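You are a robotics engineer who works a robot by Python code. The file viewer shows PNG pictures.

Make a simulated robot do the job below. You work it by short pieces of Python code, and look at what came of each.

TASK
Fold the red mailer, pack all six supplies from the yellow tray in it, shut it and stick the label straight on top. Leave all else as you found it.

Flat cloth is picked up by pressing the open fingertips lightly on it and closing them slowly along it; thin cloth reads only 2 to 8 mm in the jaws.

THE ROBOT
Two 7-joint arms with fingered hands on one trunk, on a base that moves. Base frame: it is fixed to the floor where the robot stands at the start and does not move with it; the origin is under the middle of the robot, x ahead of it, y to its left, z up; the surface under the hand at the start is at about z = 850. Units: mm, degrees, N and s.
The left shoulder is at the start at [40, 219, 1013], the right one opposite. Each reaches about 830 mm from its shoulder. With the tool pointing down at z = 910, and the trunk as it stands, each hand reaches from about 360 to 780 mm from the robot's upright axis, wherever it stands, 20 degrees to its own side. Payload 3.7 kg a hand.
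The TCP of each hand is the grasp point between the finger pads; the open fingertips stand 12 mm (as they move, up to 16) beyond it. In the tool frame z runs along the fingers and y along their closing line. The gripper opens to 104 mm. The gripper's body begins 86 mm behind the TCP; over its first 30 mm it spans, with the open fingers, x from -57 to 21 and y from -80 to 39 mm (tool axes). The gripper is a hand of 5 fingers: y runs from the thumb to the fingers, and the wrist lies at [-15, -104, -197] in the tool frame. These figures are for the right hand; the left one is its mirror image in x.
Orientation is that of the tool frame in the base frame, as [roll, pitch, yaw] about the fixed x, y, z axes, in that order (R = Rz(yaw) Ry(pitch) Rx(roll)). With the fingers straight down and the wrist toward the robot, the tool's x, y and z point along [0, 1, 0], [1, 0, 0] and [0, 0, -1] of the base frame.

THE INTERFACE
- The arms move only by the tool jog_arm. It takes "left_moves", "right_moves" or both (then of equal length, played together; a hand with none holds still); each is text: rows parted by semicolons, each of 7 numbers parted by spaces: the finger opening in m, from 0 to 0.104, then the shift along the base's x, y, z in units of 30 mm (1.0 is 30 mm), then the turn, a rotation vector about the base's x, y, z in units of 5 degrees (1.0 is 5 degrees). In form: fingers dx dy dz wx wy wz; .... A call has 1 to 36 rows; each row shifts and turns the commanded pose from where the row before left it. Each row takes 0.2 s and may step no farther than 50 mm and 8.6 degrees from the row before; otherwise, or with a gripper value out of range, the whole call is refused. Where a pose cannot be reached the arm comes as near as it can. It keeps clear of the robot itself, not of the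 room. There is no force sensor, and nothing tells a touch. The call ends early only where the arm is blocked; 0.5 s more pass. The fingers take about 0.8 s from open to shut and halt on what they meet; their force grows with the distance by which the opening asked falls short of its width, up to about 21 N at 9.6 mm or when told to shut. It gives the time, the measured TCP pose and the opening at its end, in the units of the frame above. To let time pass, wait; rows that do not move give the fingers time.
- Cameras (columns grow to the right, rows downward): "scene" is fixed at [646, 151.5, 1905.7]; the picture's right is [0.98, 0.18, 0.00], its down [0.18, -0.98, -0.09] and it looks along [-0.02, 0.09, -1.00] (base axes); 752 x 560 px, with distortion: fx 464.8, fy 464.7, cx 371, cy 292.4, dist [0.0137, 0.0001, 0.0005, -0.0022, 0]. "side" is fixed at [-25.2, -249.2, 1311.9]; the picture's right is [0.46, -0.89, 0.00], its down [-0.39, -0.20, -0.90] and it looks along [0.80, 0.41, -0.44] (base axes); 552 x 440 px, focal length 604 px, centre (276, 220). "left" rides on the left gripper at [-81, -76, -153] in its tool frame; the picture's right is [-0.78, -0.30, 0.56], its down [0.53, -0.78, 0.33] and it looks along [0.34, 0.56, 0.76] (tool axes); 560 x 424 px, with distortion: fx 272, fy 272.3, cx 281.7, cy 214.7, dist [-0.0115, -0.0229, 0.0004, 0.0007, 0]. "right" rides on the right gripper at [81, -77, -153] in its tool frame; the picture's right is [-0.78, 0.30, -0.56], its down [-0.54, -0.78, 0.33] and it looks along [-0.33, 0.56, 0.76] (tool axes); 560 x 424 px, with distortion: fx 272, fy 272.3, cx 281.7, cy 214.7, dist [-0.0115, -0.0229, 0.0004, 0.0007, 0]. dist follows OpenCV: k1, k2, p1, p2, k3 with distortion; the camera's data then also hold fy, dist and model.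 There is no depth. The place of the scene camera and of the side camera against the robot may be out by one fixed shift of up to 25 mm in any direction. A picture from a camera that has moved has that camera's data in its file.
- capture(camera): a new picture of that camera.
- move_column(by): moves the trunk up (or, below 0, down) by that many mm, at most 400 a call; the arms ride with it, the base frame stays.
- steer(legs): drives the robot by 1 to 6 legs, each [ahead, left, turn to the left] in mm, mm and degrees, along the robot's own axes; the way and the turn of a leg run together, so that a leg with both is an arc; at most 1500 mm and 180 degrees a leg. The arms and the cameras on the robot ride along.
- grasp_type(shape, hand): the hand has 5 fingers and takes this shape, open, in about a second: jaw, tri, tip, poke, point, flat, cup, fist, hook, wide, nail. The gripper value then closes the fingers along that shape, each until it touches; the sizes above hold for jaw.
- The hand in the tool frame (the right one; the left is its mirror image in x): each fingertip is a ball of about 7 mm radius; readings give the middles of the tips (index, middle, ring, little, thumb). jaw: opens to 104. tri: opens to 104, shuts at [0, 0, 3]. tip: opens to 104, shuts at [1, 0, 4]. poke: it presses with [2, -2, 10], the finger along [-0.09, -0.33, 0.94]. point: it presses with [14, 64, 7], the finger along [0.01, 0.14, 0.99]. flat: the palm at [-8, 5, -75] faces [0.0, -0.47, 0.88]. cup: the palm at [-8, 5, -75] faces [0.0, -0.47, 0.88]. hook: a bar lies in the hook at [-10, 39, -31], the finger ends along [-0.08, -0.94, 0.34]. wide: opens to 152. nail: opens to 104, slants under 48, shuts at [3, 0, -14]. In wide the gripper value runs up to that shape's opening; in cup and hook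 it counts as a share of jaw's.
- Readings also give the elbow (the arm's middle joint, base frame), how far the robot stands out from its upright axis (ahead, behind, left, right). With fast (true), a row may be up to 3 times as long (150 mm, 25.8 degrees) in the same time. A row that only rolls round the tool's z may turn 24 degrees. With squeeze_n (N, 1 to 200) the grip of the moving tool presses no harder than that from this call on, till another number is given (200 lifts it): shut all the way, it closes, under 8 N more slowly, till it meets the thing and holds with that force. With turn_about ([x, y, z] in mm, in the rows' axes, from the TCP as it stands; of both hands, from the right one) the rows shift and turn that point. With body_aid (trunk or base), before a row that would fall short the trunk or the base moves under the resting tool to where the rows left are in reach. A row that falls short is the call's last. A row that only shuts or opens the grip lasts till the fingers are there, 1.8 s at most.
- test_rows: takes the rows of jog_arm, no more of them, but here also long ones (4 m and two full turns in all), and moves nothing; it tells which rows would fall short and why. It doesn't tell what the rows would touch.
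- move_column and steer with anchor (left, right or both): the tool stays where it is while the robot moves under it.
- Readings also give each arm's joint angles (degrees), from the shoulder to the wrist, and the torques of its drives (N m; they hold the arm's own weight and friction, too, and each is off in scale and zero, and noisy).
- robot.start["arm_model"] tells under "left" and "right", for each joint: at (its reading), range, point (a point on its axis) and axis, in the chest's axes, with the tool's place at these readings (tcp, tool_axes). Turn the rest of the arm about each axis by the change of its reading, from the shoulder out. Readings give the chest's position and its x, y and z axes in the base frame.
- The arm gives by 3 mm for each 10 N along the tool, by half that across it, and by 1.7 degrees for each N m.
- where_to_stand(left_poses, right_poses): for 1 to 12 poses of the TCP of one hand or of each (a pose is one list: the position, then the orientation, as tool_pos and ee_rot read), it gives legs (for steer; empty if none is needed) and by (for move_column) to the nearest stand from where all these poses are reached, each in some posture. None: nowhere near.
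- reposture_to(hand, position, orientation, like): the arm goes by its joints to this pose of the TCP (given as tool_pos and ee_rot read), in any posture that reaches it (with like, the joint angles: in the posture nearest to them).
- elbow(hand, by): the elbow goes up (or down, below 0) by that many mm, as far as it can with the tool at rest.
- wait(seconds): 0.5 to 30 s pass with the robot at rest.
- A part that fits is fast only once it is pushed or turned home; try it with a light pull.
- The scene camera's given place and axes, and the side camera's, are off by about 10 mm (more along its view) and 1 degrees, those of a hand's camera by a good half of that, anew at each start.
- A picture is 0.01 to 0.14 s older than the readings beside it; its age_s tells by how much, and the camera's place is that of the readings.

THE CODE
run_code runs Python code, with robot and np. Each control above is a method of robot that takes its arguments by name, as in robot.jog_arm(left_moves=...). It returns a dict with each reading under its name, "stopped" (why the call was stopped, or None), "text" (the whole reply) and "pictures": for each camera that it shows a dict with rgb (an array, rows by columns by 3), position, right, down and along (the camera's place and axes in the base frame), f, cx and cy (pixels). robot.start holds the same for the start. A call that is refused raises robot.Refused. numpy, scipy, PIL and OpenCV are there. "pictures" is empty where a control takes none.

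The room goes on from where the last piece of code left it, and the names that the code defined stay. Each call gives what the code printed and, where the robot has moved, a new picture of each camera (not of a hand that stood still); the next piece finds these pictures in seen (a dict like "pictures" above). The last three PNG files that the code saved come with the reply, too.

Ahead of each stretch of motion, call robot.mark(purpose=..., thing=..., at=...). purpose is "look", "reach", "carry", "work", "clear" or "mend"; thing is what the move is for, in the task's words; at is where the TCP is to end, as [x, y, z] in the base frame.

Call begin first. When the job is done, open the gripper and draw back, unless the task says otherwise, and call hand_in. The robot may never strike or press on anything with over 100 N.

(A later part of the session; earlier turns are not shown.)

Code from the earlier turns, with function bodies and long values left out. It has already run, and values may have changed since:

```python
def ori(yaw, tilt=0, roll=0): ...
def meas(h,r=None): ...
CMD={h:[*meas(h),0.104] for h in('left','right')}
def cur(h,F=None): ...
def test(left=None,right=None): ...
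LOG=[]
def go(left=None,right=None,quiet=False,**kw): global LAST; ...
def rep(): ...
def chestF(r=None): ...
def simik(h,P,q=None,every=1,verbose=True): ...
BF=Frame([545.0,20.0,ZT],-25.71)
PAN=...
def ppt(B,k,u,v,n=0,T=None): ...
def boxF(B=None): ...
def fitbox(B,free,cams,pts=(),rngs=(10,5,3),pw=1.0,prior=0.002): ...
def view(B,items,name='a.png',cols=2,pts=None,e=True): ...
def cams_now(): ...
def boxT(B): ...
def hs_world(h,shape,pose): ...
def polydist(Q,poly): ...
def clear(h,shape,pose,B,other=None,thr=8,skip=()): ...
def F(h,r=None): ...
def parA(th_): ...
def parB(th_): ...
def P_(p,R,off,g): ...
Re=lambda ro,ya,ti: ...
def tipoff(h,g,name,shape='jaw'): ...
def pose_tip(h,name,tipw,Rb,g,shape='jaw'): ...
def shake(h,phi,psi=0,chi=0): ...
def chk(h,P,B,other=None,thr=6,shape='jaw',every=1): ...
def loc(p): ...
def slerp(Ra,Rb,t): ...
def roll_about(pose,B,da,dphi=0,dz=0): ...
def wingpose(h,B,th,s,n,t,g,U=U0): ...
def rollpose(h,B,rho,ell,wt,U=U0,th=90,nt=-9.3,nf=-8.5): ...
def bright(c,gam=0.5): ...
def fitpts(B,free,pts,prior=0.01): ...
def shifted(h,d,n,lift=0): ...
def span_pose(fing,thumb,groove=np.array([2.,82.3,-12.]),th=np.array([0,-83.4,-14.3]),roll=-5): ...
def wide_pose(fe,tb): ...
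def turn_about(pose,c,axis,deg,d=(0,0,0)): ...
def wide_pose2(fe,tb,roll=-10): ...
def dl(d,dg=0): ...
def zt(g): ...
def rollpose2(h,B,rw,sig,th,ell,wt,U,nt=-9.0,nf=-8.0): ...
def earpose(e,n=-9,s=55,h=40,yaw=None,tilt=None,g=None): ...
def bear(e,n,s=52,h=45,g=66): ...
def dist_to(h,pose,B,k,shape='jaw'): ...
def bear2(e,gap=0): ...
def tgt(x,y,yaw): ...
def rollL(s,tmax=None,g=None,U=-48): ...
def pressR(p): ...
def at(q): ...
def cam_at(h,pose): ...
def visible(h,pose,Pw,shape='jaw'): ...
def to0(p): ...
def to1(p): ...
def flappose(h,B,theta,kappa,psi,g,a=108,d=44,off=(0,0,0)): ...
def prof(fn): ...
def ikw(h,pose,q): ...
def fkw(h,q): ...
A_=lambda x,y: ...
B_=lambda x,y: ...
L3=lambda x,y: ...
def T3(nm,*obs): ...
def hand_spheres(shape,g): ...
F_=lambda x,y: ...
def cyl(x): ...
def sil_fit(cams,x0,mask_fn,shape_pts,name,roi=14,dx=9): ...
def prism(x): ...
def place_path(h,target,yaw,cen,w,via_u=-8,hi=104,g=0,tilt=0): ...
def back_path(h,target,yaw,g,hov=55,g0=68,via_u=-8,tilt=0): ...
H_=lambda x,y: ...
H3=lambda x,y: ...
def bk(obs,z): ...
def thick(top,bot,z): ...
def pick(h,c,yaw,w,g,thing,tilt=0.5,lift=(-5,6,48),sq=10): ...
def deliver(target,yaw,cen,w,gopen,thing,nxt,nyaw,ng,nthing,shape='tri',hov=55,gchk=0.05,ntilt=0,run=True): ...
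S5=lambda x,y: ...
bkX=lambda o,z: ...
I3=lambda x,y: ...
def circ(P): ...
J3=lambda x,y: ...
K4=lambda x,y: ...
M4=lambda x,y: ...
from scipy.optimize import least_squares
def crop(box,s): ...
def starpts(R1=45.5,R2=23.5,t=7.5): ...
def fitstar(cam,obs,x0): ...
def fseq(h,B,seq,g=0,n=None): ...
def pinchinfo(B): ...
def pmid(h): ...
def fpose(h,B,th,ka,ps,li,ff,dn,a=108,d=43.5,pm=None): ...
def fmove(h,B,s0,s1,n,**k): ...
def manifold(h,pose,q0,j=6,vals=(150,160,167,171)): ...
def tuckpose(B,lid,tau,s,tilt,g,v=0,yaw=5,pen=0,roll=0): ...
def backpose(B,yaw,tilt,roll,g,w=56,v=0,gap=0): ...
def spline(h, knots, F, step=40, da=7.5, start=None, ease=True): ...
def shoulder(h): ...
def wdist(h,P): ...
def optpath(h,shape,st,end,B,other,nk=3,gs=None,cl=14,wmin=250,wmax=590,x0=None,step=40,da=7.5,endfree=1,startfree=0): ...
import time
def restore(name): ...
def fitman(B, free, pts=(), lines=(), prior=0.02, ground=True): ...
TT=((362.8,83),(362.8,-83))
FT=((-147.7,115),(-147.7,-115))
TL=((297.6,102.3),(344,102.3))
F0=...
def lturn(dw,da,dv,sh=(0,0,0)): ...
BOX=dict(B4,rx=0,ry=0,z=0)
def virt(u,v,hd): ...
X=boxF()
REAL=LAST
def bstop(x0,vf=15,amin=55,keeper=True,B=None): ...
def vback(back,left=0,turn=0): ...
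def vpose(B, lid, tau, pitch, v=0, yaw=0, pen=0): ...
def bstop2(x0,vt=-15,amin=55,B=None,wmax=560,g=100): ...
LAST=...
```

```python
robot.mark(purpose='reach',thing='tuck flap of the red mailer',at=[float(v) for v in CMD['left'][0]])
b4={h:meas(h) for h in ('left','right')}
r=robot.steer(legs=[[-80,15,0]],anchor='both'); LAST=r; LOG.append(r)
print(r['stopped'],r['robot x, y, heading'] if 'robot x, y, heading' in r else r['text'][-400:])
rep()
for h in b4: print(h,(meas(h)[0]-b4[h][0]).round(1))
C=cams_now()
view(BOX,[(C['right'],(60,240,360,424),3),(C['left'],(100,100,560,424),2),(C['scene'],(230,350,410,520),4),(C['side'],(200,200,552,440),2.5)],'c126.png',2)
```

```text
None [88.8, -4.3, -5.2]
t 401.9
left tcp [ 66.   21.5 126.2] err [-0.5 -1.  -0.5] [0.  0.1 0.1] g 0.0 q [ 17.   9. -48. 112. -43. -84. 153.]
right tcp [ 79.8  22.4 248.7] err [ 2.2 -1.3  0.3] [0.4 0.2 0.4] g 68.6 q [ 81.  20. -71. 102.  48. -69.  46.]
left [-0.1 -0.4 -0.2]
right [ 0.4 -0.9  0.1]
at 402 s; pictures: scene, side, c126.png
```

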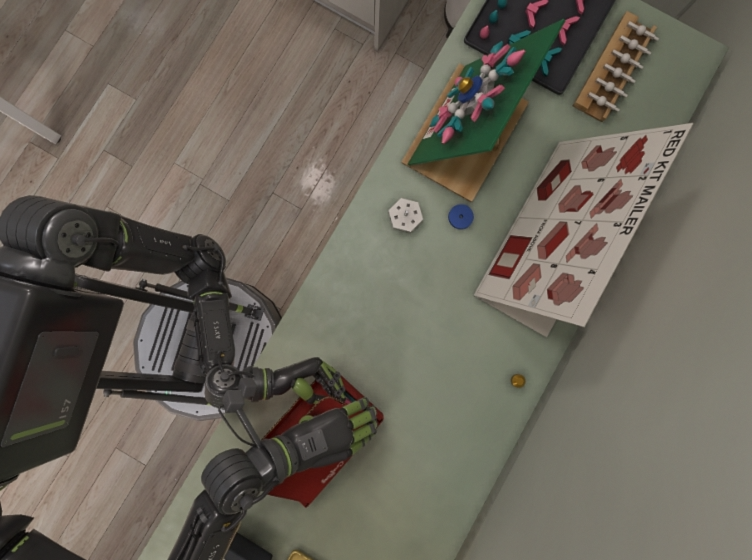

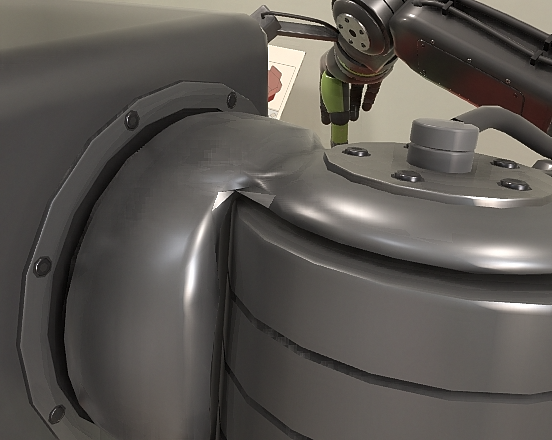

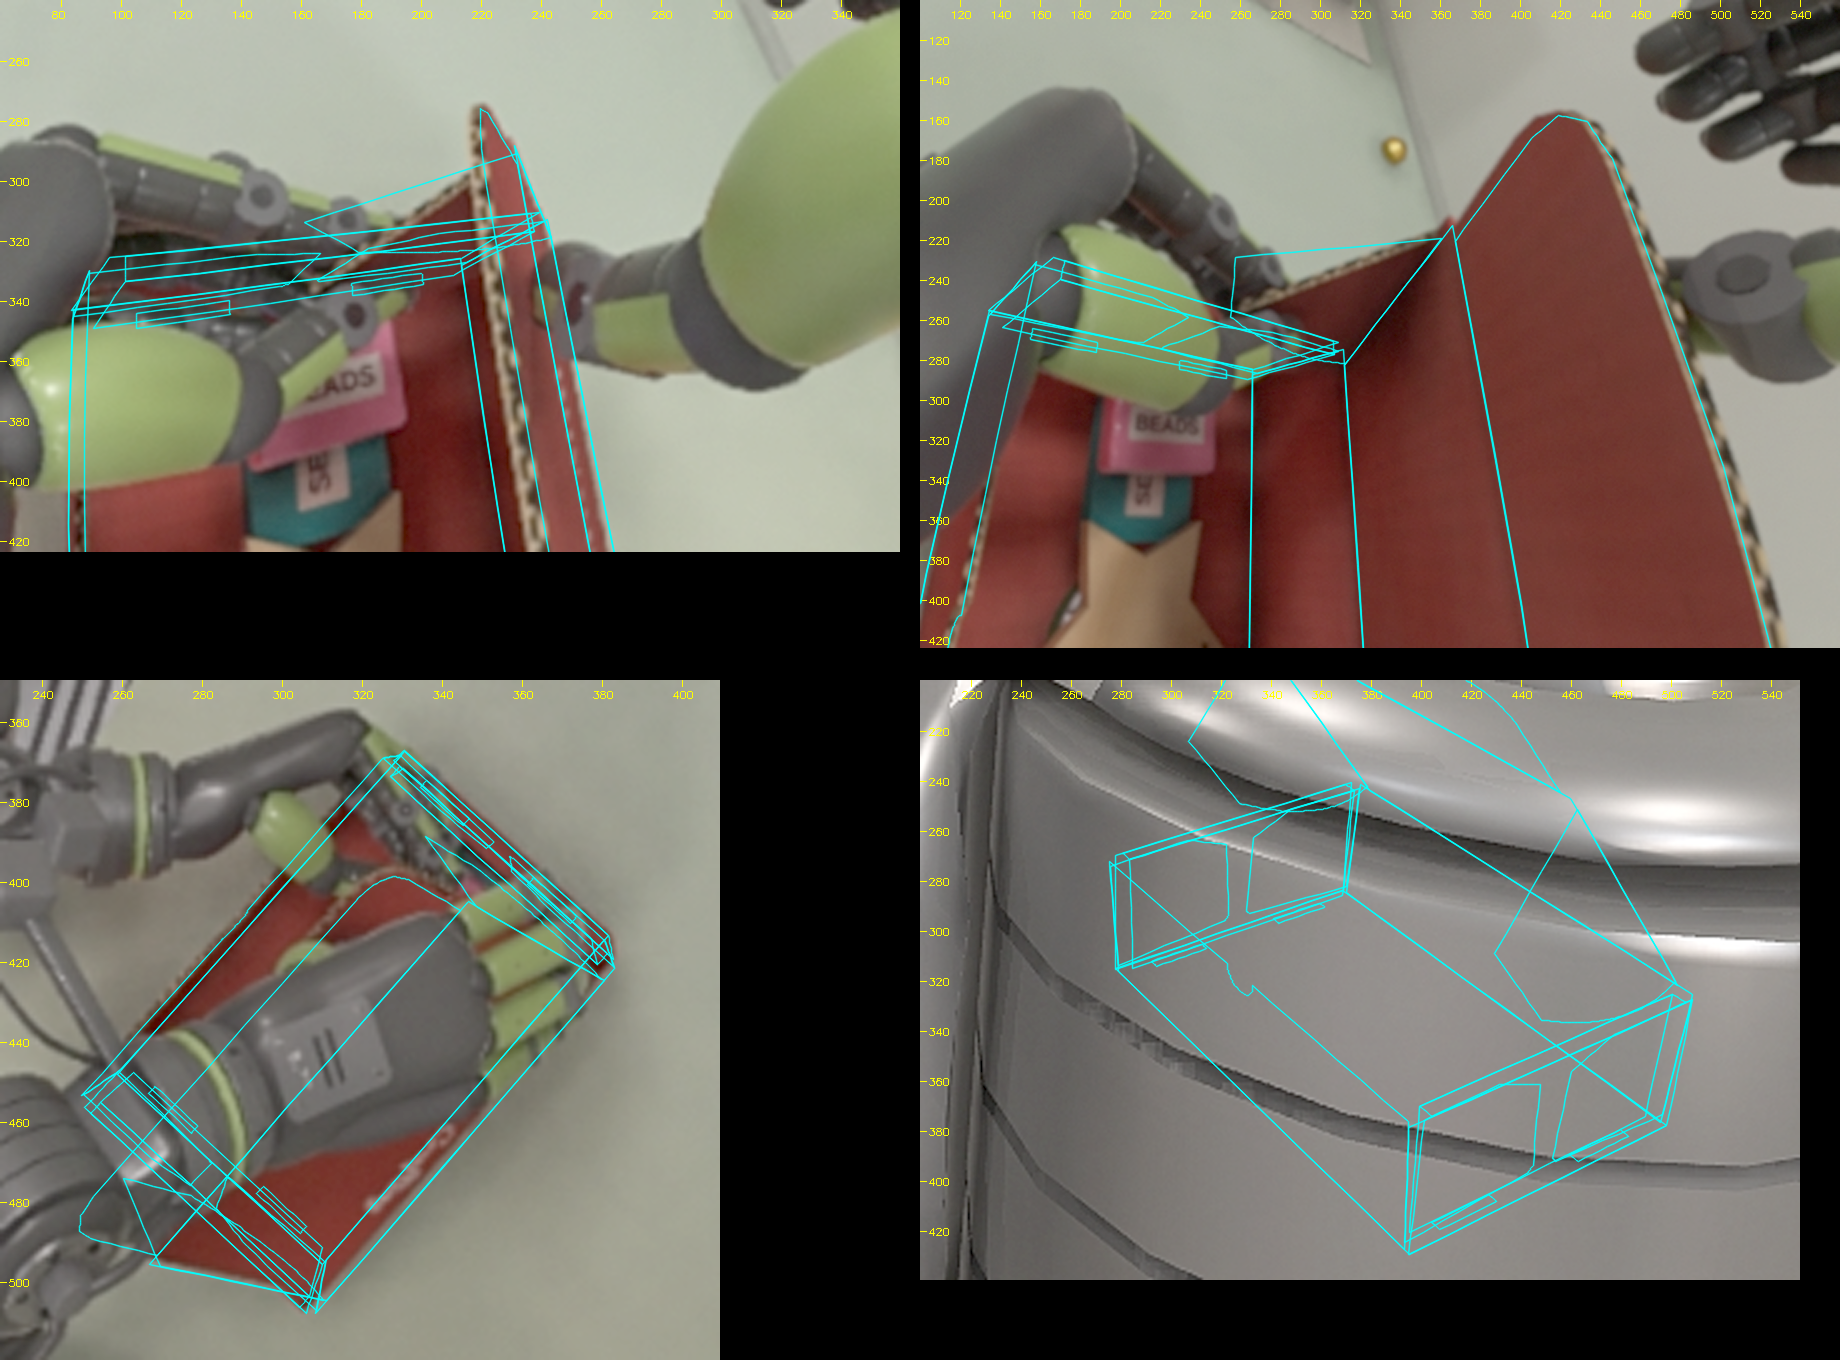

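```python
BOX.update(x=78.0,dL=102); X=boxF()
pb=bstop2([78,28,92,109,34,5],vt=-15,wmax=565)
pb=(pb[0]+X.R@np.array([3,0,1.]),pb[1],pb[2])
LP=('left','jaw',(meas('left')[0],CMD['left'][1],0.002))
p0,R0b,_=cur('right',X); p1,R1b,_=loc(pb); print(p0,p1)
RB=spline('right',[(p0+[16,-6,2],slerp(R0b,R1b,0.06),74),((62,62,190),slerp(R0b,R1b,0.55),92),(p1+[18,0,22],slerp(R0b,R1b,0.97),100),(p1,R1b,100)],X,step=32,da=7.5)
print(len(RB),[X.l(p[0]).round().tolist() for p in RB],wdist('right',RB))
chk('right',RB,BOX,other=LP,thr=14)
t=test(right=RB); o=simik('right',RB,every=3)
```

```text
[ 78.  28.  92. 109.  34.   5.] 6.2 {'ixtip': [59.0, 74.0, 122.0], 'midtip': [75.0, 79.0, 120.0], 'thtip': [90.0, -16.0, 58.0], 'cam': [56.0, -146.0, 187.0], 'wristtip': [164.0, -150.0, 195.0]} [ 53.  20. -41.  52. 112. -70. -76.] 0 [566] {'bw': (0, 'th2'), 'lid': (2, 'th2')}
[-11.11 103.68 248.43] [81.04 28.24 93.3 ]
9 [[14.0, 94.0, 250.0], [31.0, 85.0, 239.0], [44.0, 76.0, 220.0], [58.0, 65.0, 197.0], [76.0, 53.0, 172.0], [94.0, 40.0, 149.0], [101.0, 30.0, 125.0], [90.0, 28.0, 102.0], [81.0, 28.0, 93.0]] [428, 438, 452, 471, 500, 534, 563, 571, 568]
  right 7 [ 90.  28. 102.] {'bw': (11, 'thtip'), 'lid': (12, 'thtip')}
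  right 8 [81. 28. 93.] {'bw': (3, 'th2'), 'lid': (4, 'th2')}
9 rows: every row is in reach
right fingertips at the last pose, as now bent (base frame): [[668.0, -70.0, 965.0], [685.0, -73.0, 964.0], [701.0, -79.0, 966.0], [716.0, -88.0, 976.0], [655.0, -139.0, 918.0]]
0 [102.  11. 250.] [ 79.  24. -69.  99.  54. -61.  36.] 0.0 0.0 [  27. -415.  323.] [  38. -134.  408.]
3 [142. -21. 197.] [ 68.  32. -64.  87.  87. -43. -13.] 0.0 0.0 [  12. -461.  275.] [ 133. -200.  332.]
6 [182. -61. 125.] [ 55.  19. -35.  53. 104. -71. -68.] 0.0 0.0 [ -12. -404.  212.] [ 236. -249.  234.]
8 [161. -61.  93.] [ 51.  16. -30.  51. 102. -75. -75.] 0.0 0.0 [ -26. -394.  191.] [ 229. -248.  196.]
at 402 s; pictures: scene, side
```

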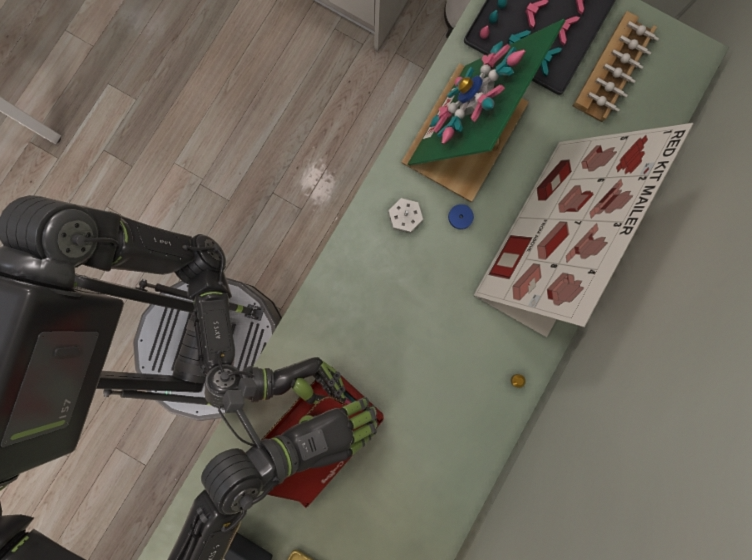

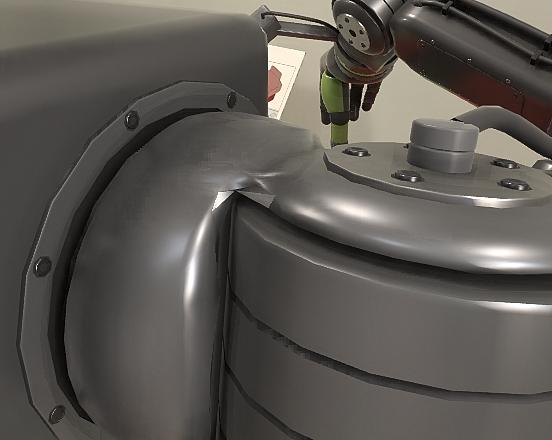

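```python
robot.mark(purpose='reach',thing='back wall of the red mailer',at=[float(v) for v in RB[-1][0]])
go(right=RB); print(BF.l(LAST['right_elbow']),{h:F(h) for h in F0},LAST['right_fingertips'])
C=cams_now()
view(BOX,[(C['right'],(0,0,560,424),1.7),(C['left'],(100,100,560,424),2),(C['scene'],(230,350,430,560),3.5)],'c127.png',2)
```

```text
t 404.1
left tcp [ 65.7  22.3 125.9] err [-0.8 -0.1 -0.8] [0.2 0.3 0. ] g 0.0 q [ 18.   9. -48. 112. -43. -84. 153.]
right tcp [163.4 -61.9  94.7] err [ 1.9 -1.2  1.4] [0.5 0.3 0.3] g 95.8 q [ 56.  21. -48.  50. 120. -68. -78.]
[ -10.3 -417.5  214.1] {'left': array([ 2.6, -1.1, -1.2]), 'right': array([-3. , -1.3, -2.6])} [[5.6, 55.6, 4.6], [-11.2, 57.3, 3.4], [-28.4, 58.0, 0.4], [-43.3, 56.1, -18.1], [-0.7, -57.6, 1.8]]
at 404 s; pictures: scene, right, side, c127.png
```

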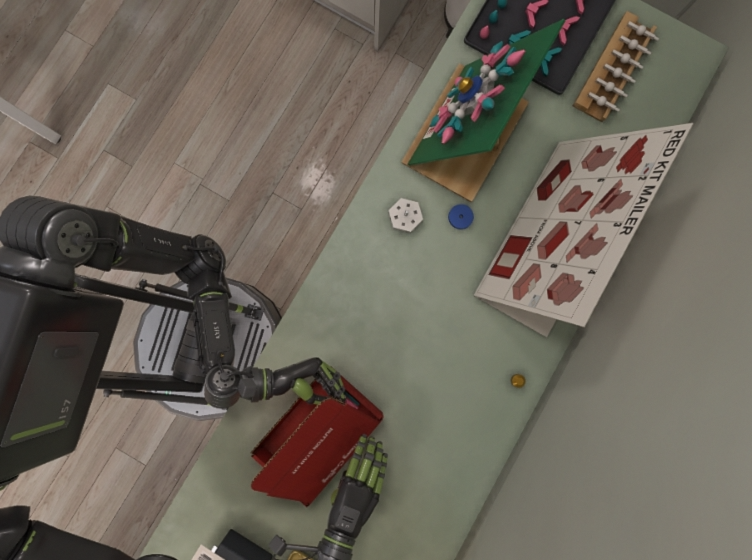

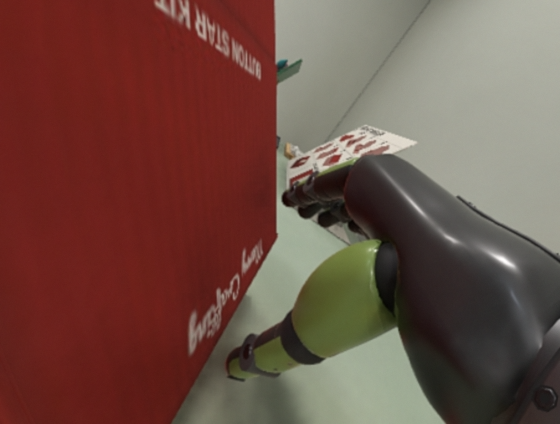

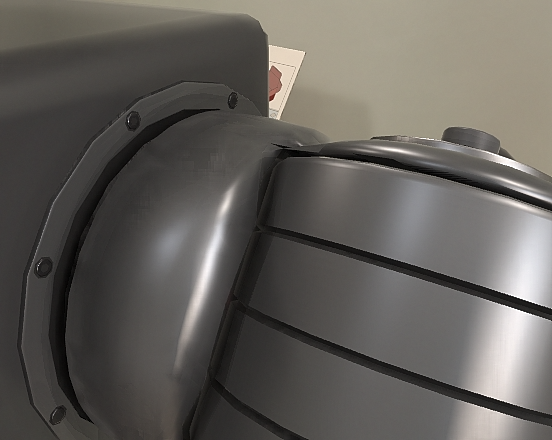

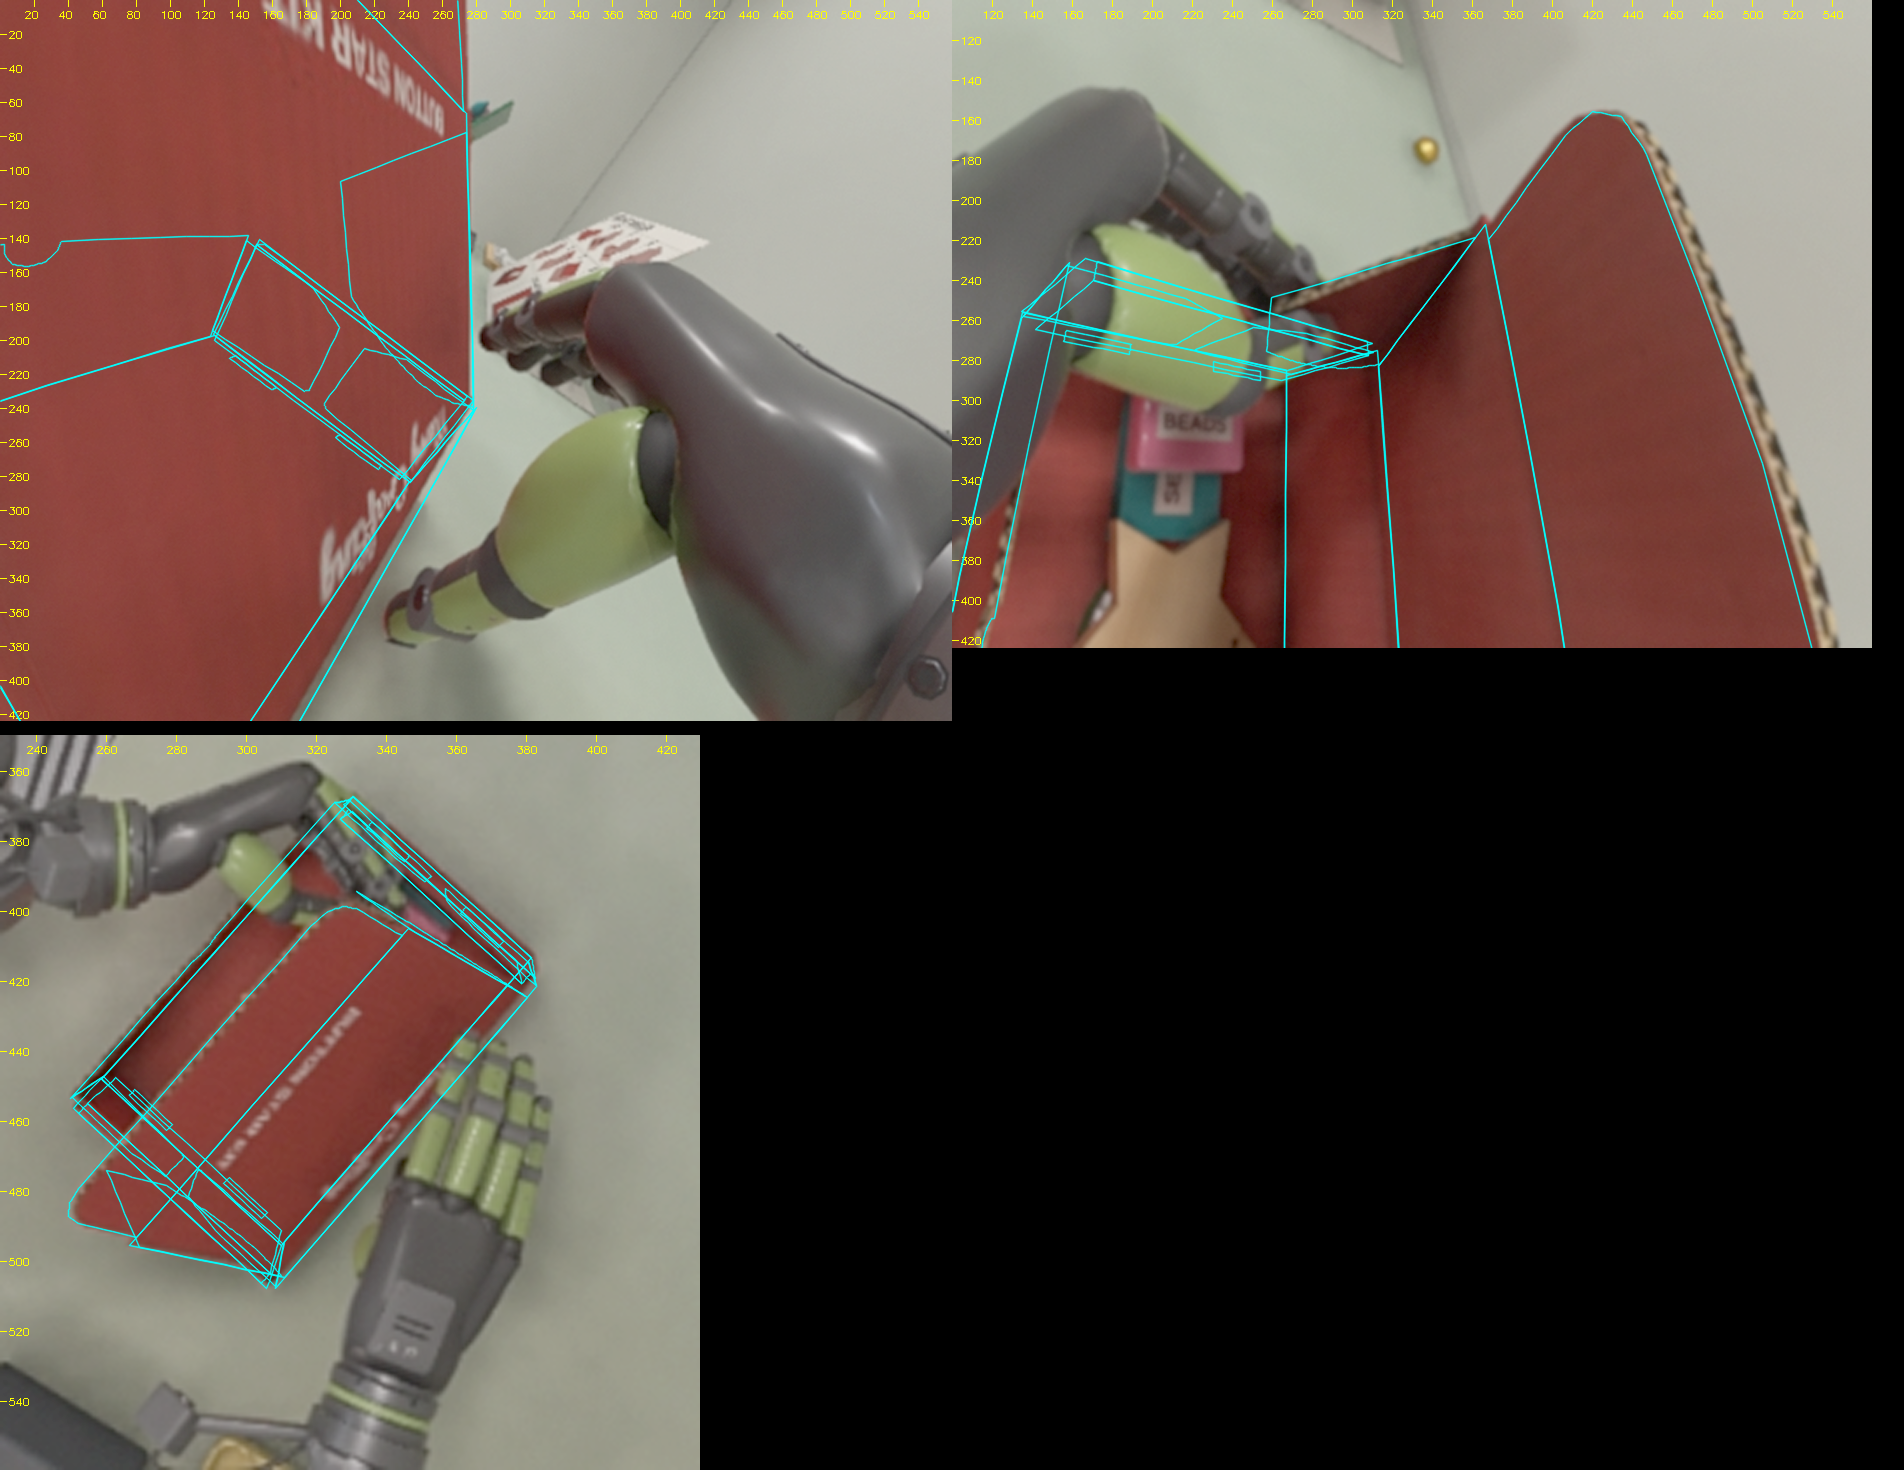

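```python
BOX.update(lid=39.3,tuck=1.5,x=78.0,y=-80.0); X=boxF()
RP=('right','jaw',(CMD['right'][0]+X.R@np.array([-5,0,0]),CMD['right'][1],0.1))
pl,Rl,_=cur('left',X); print(pl,Rl.round(2))
VV=-12
st=(pl+[-1,8,0],Rl,50)
pe,_=vpose(BOX,39.3,1.5,56,v=VV,pen=-22)
B89=dict(BOX,dL=89)
t0=time.time()
LG=optpath('left','jaw',st,(*loc(pe)[:2],0),B89,RP,nk=4,gs=[50,50,50,35,10,0],x0=[[-60,120,140,0,0,0],[-95,115,185,0,0,0],[-105,75,240,0,0,0],[-90,20,275,0,0,0]],wmin=246,cl=16)
print(time.time()-t0,len(LG),wdist('left',LG)); print([X.l(p[0]).round().tolist() for p in LG])
chk('left',LG,B89,other=RP,thr=13)
REL=[(X.w(st[0]),CMD['left'][1],0.02),(X.w(st[0]),CMD['left'][1],0.05)]
t=test(left=REL+LG)
```

```text
[-21.9  100.72 126.65] [[-0.2  -0.14  0.97]
 [-0.29  0.95  0.08]
 [-0.94 -0.26 -0.24]]
cost 96 [[-43.0, 107.0, 163.0, -0.0, -1.0, -3.0], [-62.0, 95.0, 187.0, -1.0, -1.0, -5.0], [-84.0, 87.0, 213.0, -3.0, 1.0, -8.0], [-82.0, 59.0, 247.0, -3.0, 2.0, -7.0]]
106.3406629562378 17 [363, 347, 332, 319, 306, 294, 283, 272, 262, 254, 249, 246, 245, 246, 250, 258, 264]
[[-26.0, 109.0, 133.0], [-32.0, 109.0, 144.0], [-38.0, 108.0, 155.0], [-44.0, 106.0, 164.0], [-50.0, 103.0, 173.0], [-56.0, 99.0, 180.0], [-62.0, 95.0, 187.0], [-69.0, 93.0, 194.0], [-76.0, 91.0, 201.0], [-82.0, 88.0, 210.0], [-85.0, 85.0, 219.0], [-86.0, 78.0, 230.0], [-84.0, 67.0, 241.0], [-80.0, 51.0, 251.0], [-74.0, 29.0, 260.0], [-67.0, 3.0, 267.0], [-62.0, -12.0, 270.0]]
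  left 0 [-26. 109. 133.] {'oL': (13, 'littip'), 'sL': (12, 'littip')}
19 rows: every row is in reach
left fingertips at the last pose, as now bent (base frame): [[517.0, -70.0, 1116.0], [526.0, -56.0, 1118.0], [532.0, -40.0, 1120.0], [538.0, -24.0, 1130.0], [512.0, -61.0, 1111.0]]
at 404 s; pictures: scene, side
```

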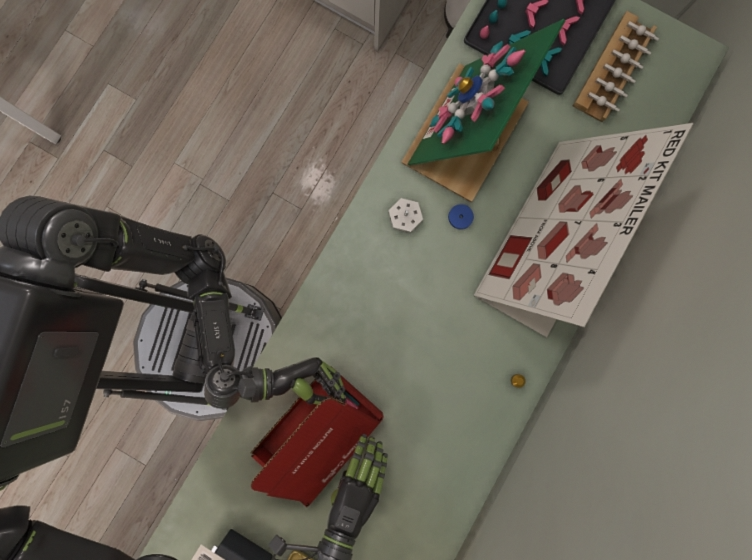

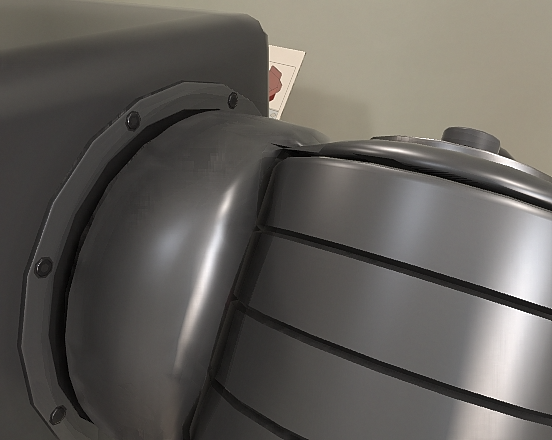

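```python
p0=CMD['left'][0]; p1=X.w(st[0]); R_=CMD['left'][1]
REL=[((p0+p1)/2,R_,0.05),(p1,R_,0.05),(p1,R_,0.05)]
pr0=CMD['right'][0]; RR=[(pr0+(RP[2][0]-pr0)*f,CMD['right'][1],0.1) for f in (0.5,1,1)]
robot.mark(purpose='clear',thing='left dust flap of the red mailer',at=[float(v) for v in p1])
go(left=REL,right=RR,quiet=True); print(LAST['left_grip_width'],LAST['left_fingertips'])
C=cams_now()
B4=fitbox(dict(B89),['x','y','yaw','lid'],[C['scene'],C['right']],prior=0.05)
if LAST['left_grip_width']>42 and abs(B4['yaw']-B89['yaw'])<3 and abs(B4['lid']-B89['lid'])<5 and np.hypot(B4['x']-B89['x'],B4['y']-B89['y'])<8:
    robot.mark(purpose='reach',thing='tuck flap of the red mailer',at=[float(v) for v in LG[-1][0]])
    go(left=LG); print(BF.l(LAST['left_elbow']),{h:F(h) for h in F0},LAST['left_fingertips'])
    C=cams_now()
view(B4,[(C['right'],(0,0,560,424),1.6),(C['left'],(0,0,560,424),1.8),(C['scene'],(200,350,430,560),3.5)],'c128.png',2)
```

```text
49.9 [[-5.5, 32.8, 4.0], [11.0, 31.8, 4.4], [28.3, 32.3, 0.5], [42.9, 35.3, -12.5], [-0.3, -33.2, 3.2]]
{'x': (74.5, 0.2), 'y': (-77.4, 0.6), 'yaw': (-4.4, 0.1), 'lid': (26.5, 0.1)} n [88, 73] med 0.35
at 406 s; pictures: scene, right, left, side
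```

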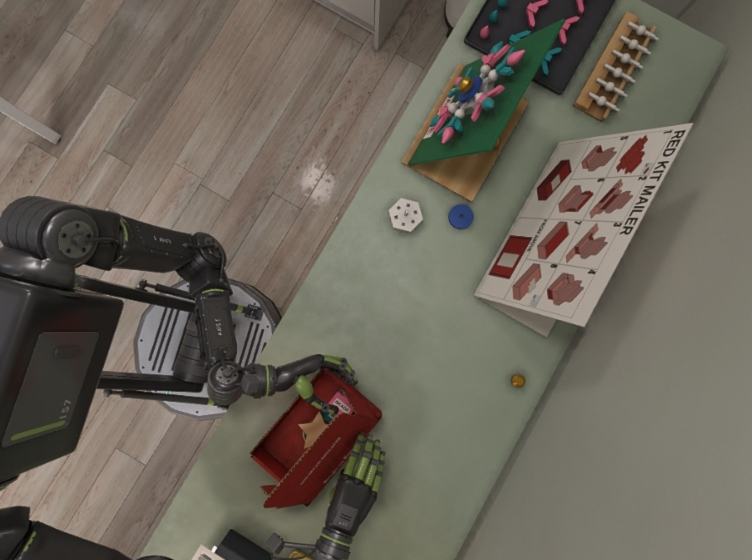

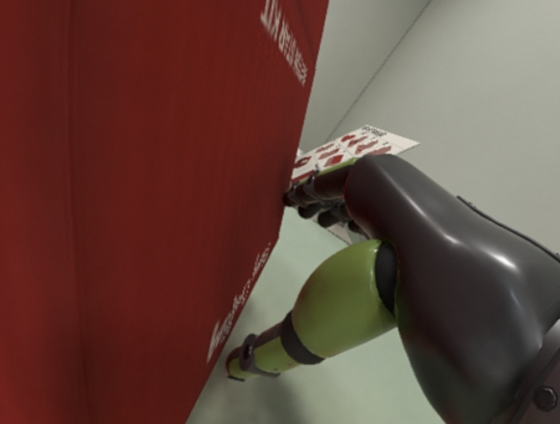

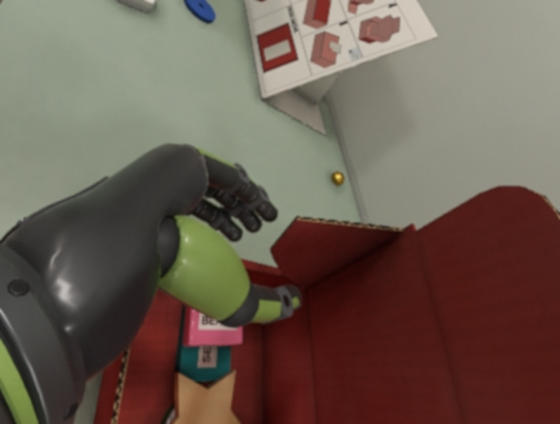

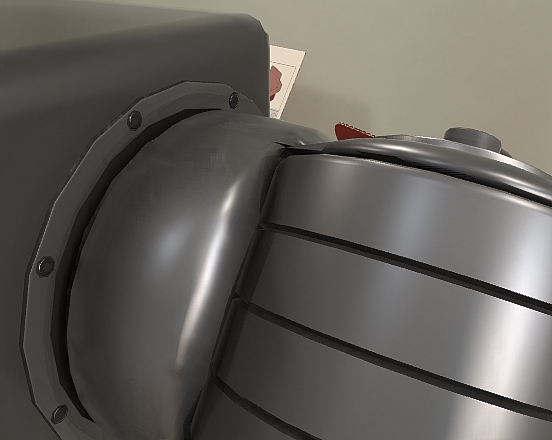

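```python
view(None,[(C['left'],(210,190,430,330),4.3),(C['scene'],(300,370,400,450),9),(C['scene'],(235,430,335,520),9)],'c129.png',2)
view(B4,[(C['left'],(150,150,560,424),2.3),(C['scene'],(230,350,410,520),5)],'c130.png',2)
print(LAST['right_fingertips'],F('right'))
```

```text
[[5.8, 57.1, 3.4], [-11.2, 57.3, 3.4], [-28.4, 58.0, 0.4], [-43.3, 56.1, -18.1], [-0.7, -57.6, 1.8]] [-4.2 -1.1 -2.2]
at 406 s; pictures: c129.png, c130.png
```

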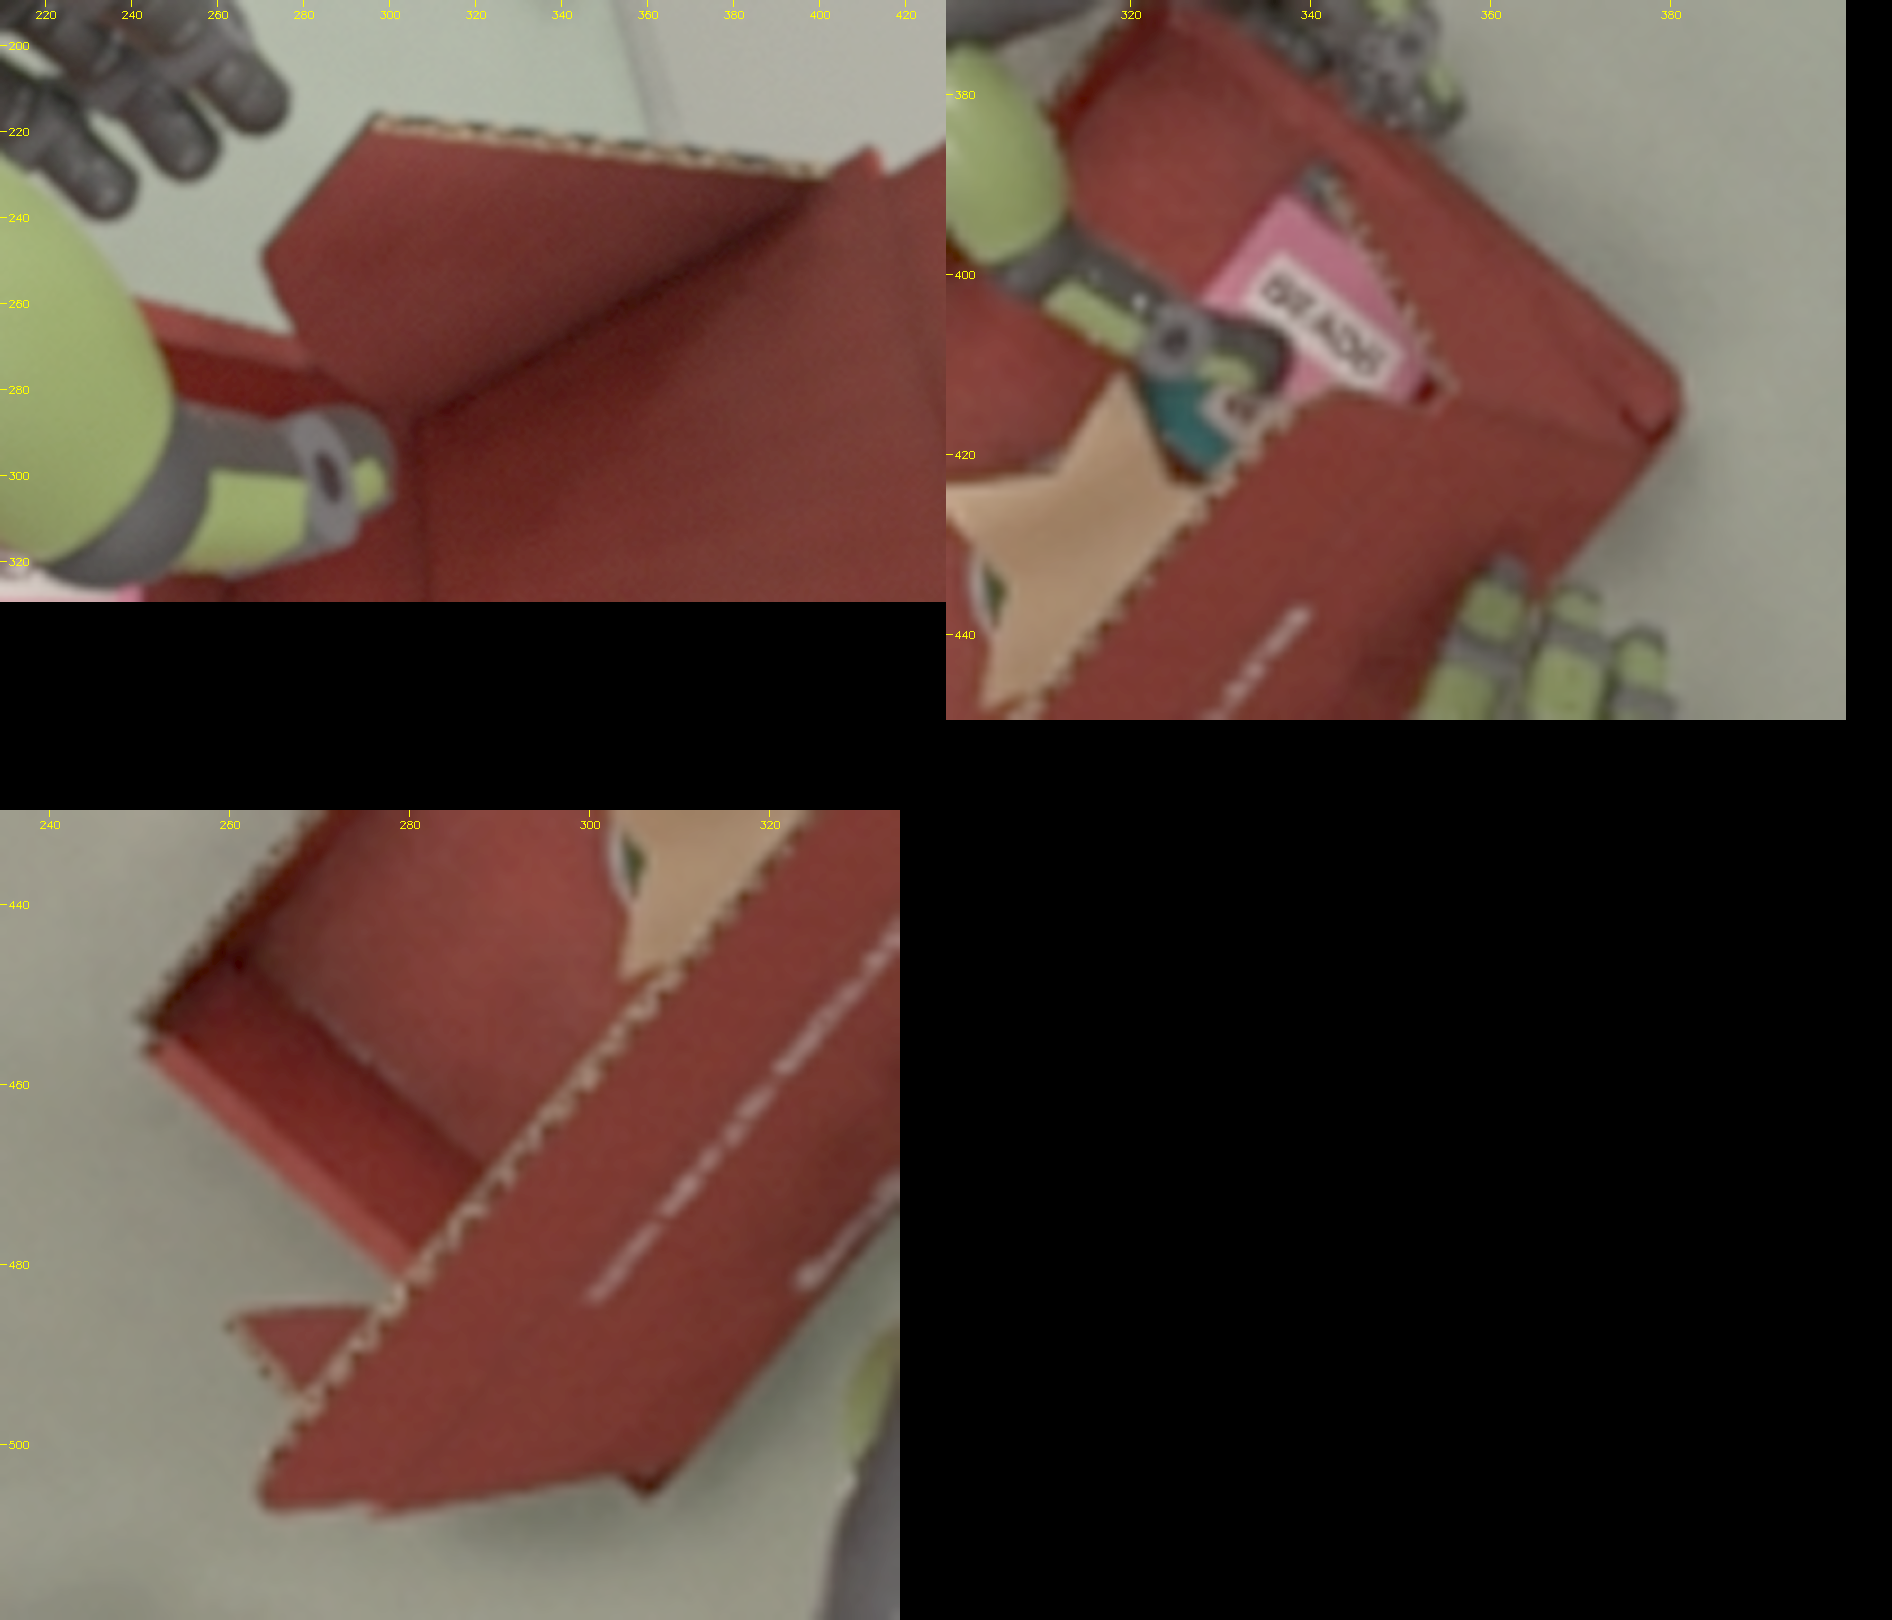

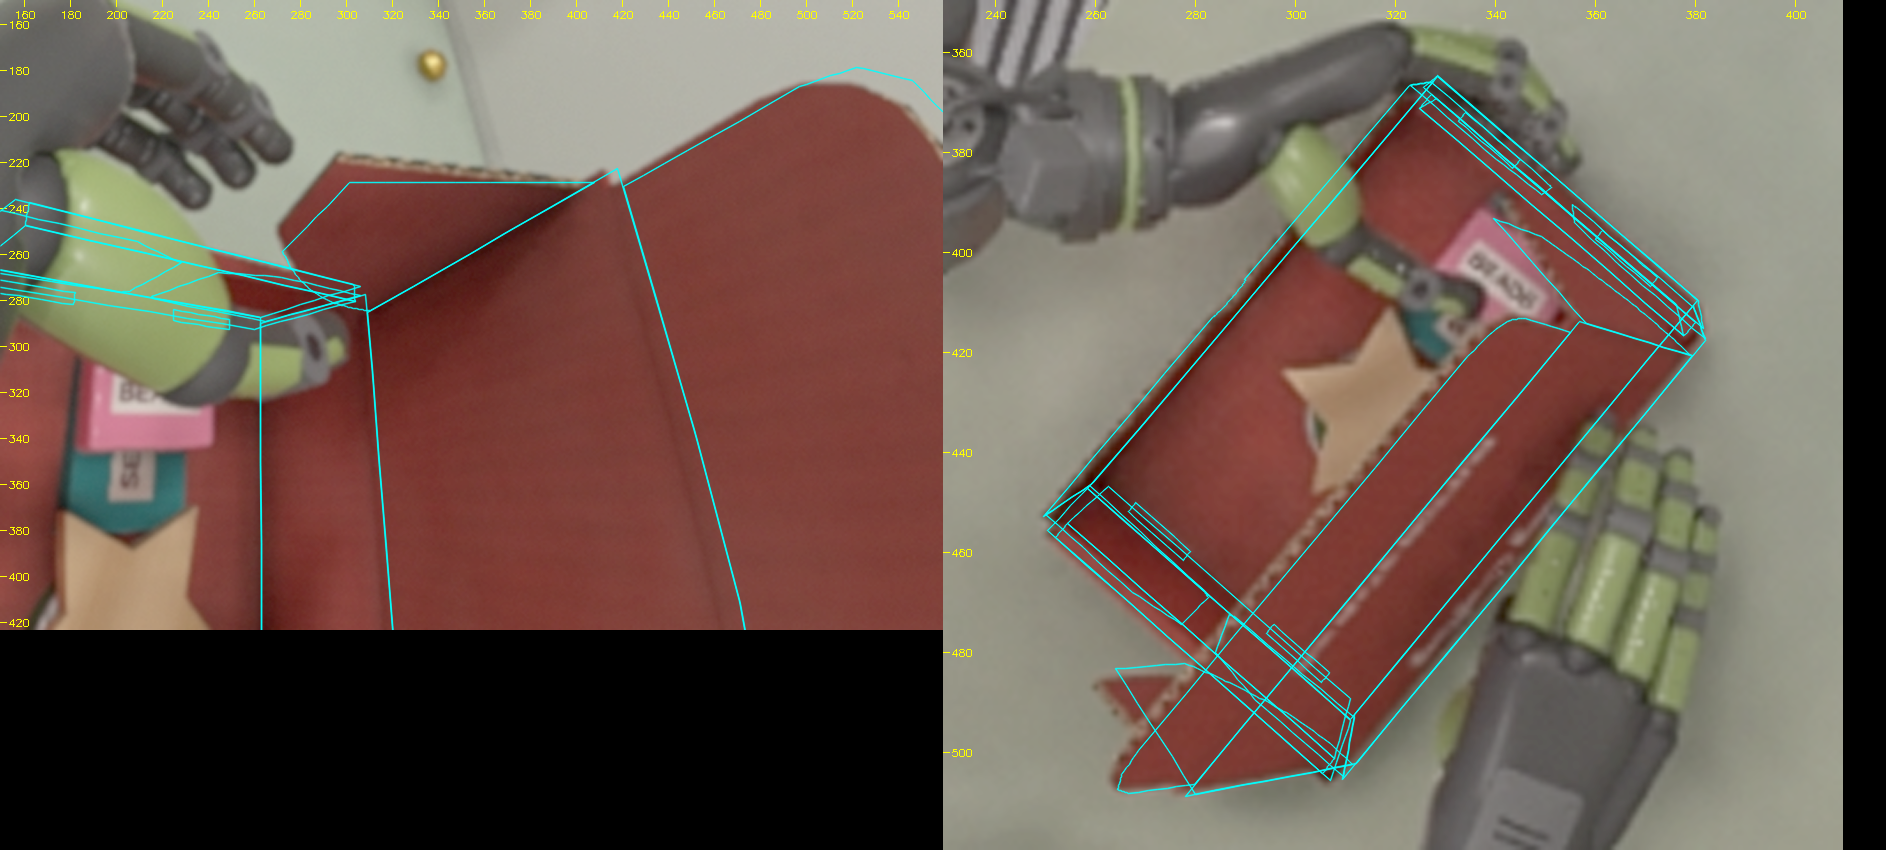

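```python
pts=[(C['left'],'lid',297.6,107.4,(412,223.5)),(C['left'],'dL',269.2,169.2,(297,217.5)),(C['left'],'dL',213.5,169.2,(270.5,250)),(C['scene'],'bw',147.7,115.7,(381,416)),(C['scene'],'bw',147.7,-115.7,(306.5,505.5)),(C['scene'],'fw',-147.7,-115.7,(250,452.5)),(C['scene'],'lid',297.6,-107.4,(276,508)),(C['scene'],'dR',269.2,-169.2,(260,486.5)),(C['scene'],'lid',297.6,107.4,(354.5,413))]
lines=[(C['scene'],'tuck',*TT,(335,417.5)),(C['scene'],'tuck',*TT,(269,495)),(C['left'],'fw',*FT,(127,355)),(C['left'],'fw',*FT,(114,420)),(C['scene'],'fw',*FT,(297,398)),(C['scene'],'fw',*FT,(266,435)),(C['left'],'tuck',*TL,(460,202)),
(C['right'],'lid',(147.7,107.4),(297.6,107.4),(298,150)),(C['right'],'lid',(147.7,107.4),(297.6,107.4),(314,70)),(C['right'],'bw',(147.7,115),(147.7,-115),(187,422))]
B5=fitman(dict(B4,lid=28,dL=82,dR=82),['x','y','yaw','lid','tuck','dL','dR','ry','bw'],pts,lines,prior=0.1)
view(B5,[(C['left'],(150,150,560,424),2.3),(C['scene'],(230,350,410,520),5),(C['right'],(100,0,400,424),1.7)],'c130.png',2)
BOX=dict(B5,ry=0,z=0); X=boxF()
RP=('right','jaw',(meas('right')[0],CMD['right'][1],0.1)); print(clear(*RP,BOX,thr=15))
st=cur('left',X)
pe,_=vpose(BOX,BOX['lid'],BOX['tuck'],66,v=VV,pen=-22); print(X.l(pe[0]),wdist('left',[pe]))
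LG=optpath('left','jaw',st,(*loc(pe)[:2],0),BOX,RP,nk=3,gs=[50,50,50,30,5,0],x0=[[-40,105,175,0,0,-3],[-55,85,225,0,0,-5],[-45,50,275,0,0,-5]],wmin=250,cl=18)
print(len(LG),wdist('left',LG)); print([X.l(p[0]).round().tolist() for p in LG])
chk('left',LG,BOX,other=RP,thr=15)
t=test(left=LG)
```

```text
{'x': (75.7, 2.4), 'y': (-77.1, 0.8), 'yaw': (-4.9, 0.4), 'lid': (28.6, 2.1), 'tuck': (0.5, 1.5), 'dL': (81.3, 0.9), 'dR': (77.5, 1.9), 'ry': (0.0, 1.2), 'bw': (86.3, 0.9)} [ 0.8 -1.  -0.   0.3  1.4 -0.2  1.8  2.4  3.   0.2  0.1 -0.1  0.6 -1.4  0.1  0.3  1.5 -0.3  0.4  0.3  0.5 -0.7 -0.   0.7  1.4 -1.9 -2.8  0.2]
{'bw': (2, 'th2'), 'lid': (-4, 'ixtip')}
[-21.72 -12.   294.06] [329]
cost 96 [[-36.0, 111.0, 179.0, 1.0, 0.0, 0.0], [-47.0, 65.0, 219.0, 0.0, -0.0, 0.0], [-51.0, 28.0, 267.0, 0.0, -0.0, 0.0]]
17 [363, 347, 332, 318, 306, 296, 287, 279, 271, 266, 264, 266, 273, 285, 300, 318, 329]
[[-21.0, 109.0, 134.0], [-26.0, 113.0, 148.0], [-30.0, 115.0, 161.0], [-34.0, 114.0, 173.0], [-38.0, 108.0, 184.0], [-41.0, 97.0, 194.0], [-43.0, 84.0, 204.0], [-46.0, 71.0, 214.0], [-49.0, 59.0, 225.0], [-51.0, 49.0, 237.0], [-52.0, 40.0, 250.0], [-52.0, 32.0, 261.0], [-49.0, 24.0, 271.0], [-43.0, 14.0, 279.0], [-36.0, 4.0, 285.0], [-27.0, -6.0, 291.0], [-22.0, -12.0, 294.0]]
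  left 0 [-21. 109. 134.] {'oL': (14, 'littip'), 'sL': (14, 'littip')}
17 rows: every row is in reach
left fingertips at the last pose, as now bent (base frame): [[578.0, -103.0, 1152.0], [586.0, -88.0, 1152.0], [594.0, -73.0, 1156.0], [599.0, -59.0, 1168.0], [529.0, -67.0, 1127.0]]
at 406 s; pictures: scene, side, c130.png
```

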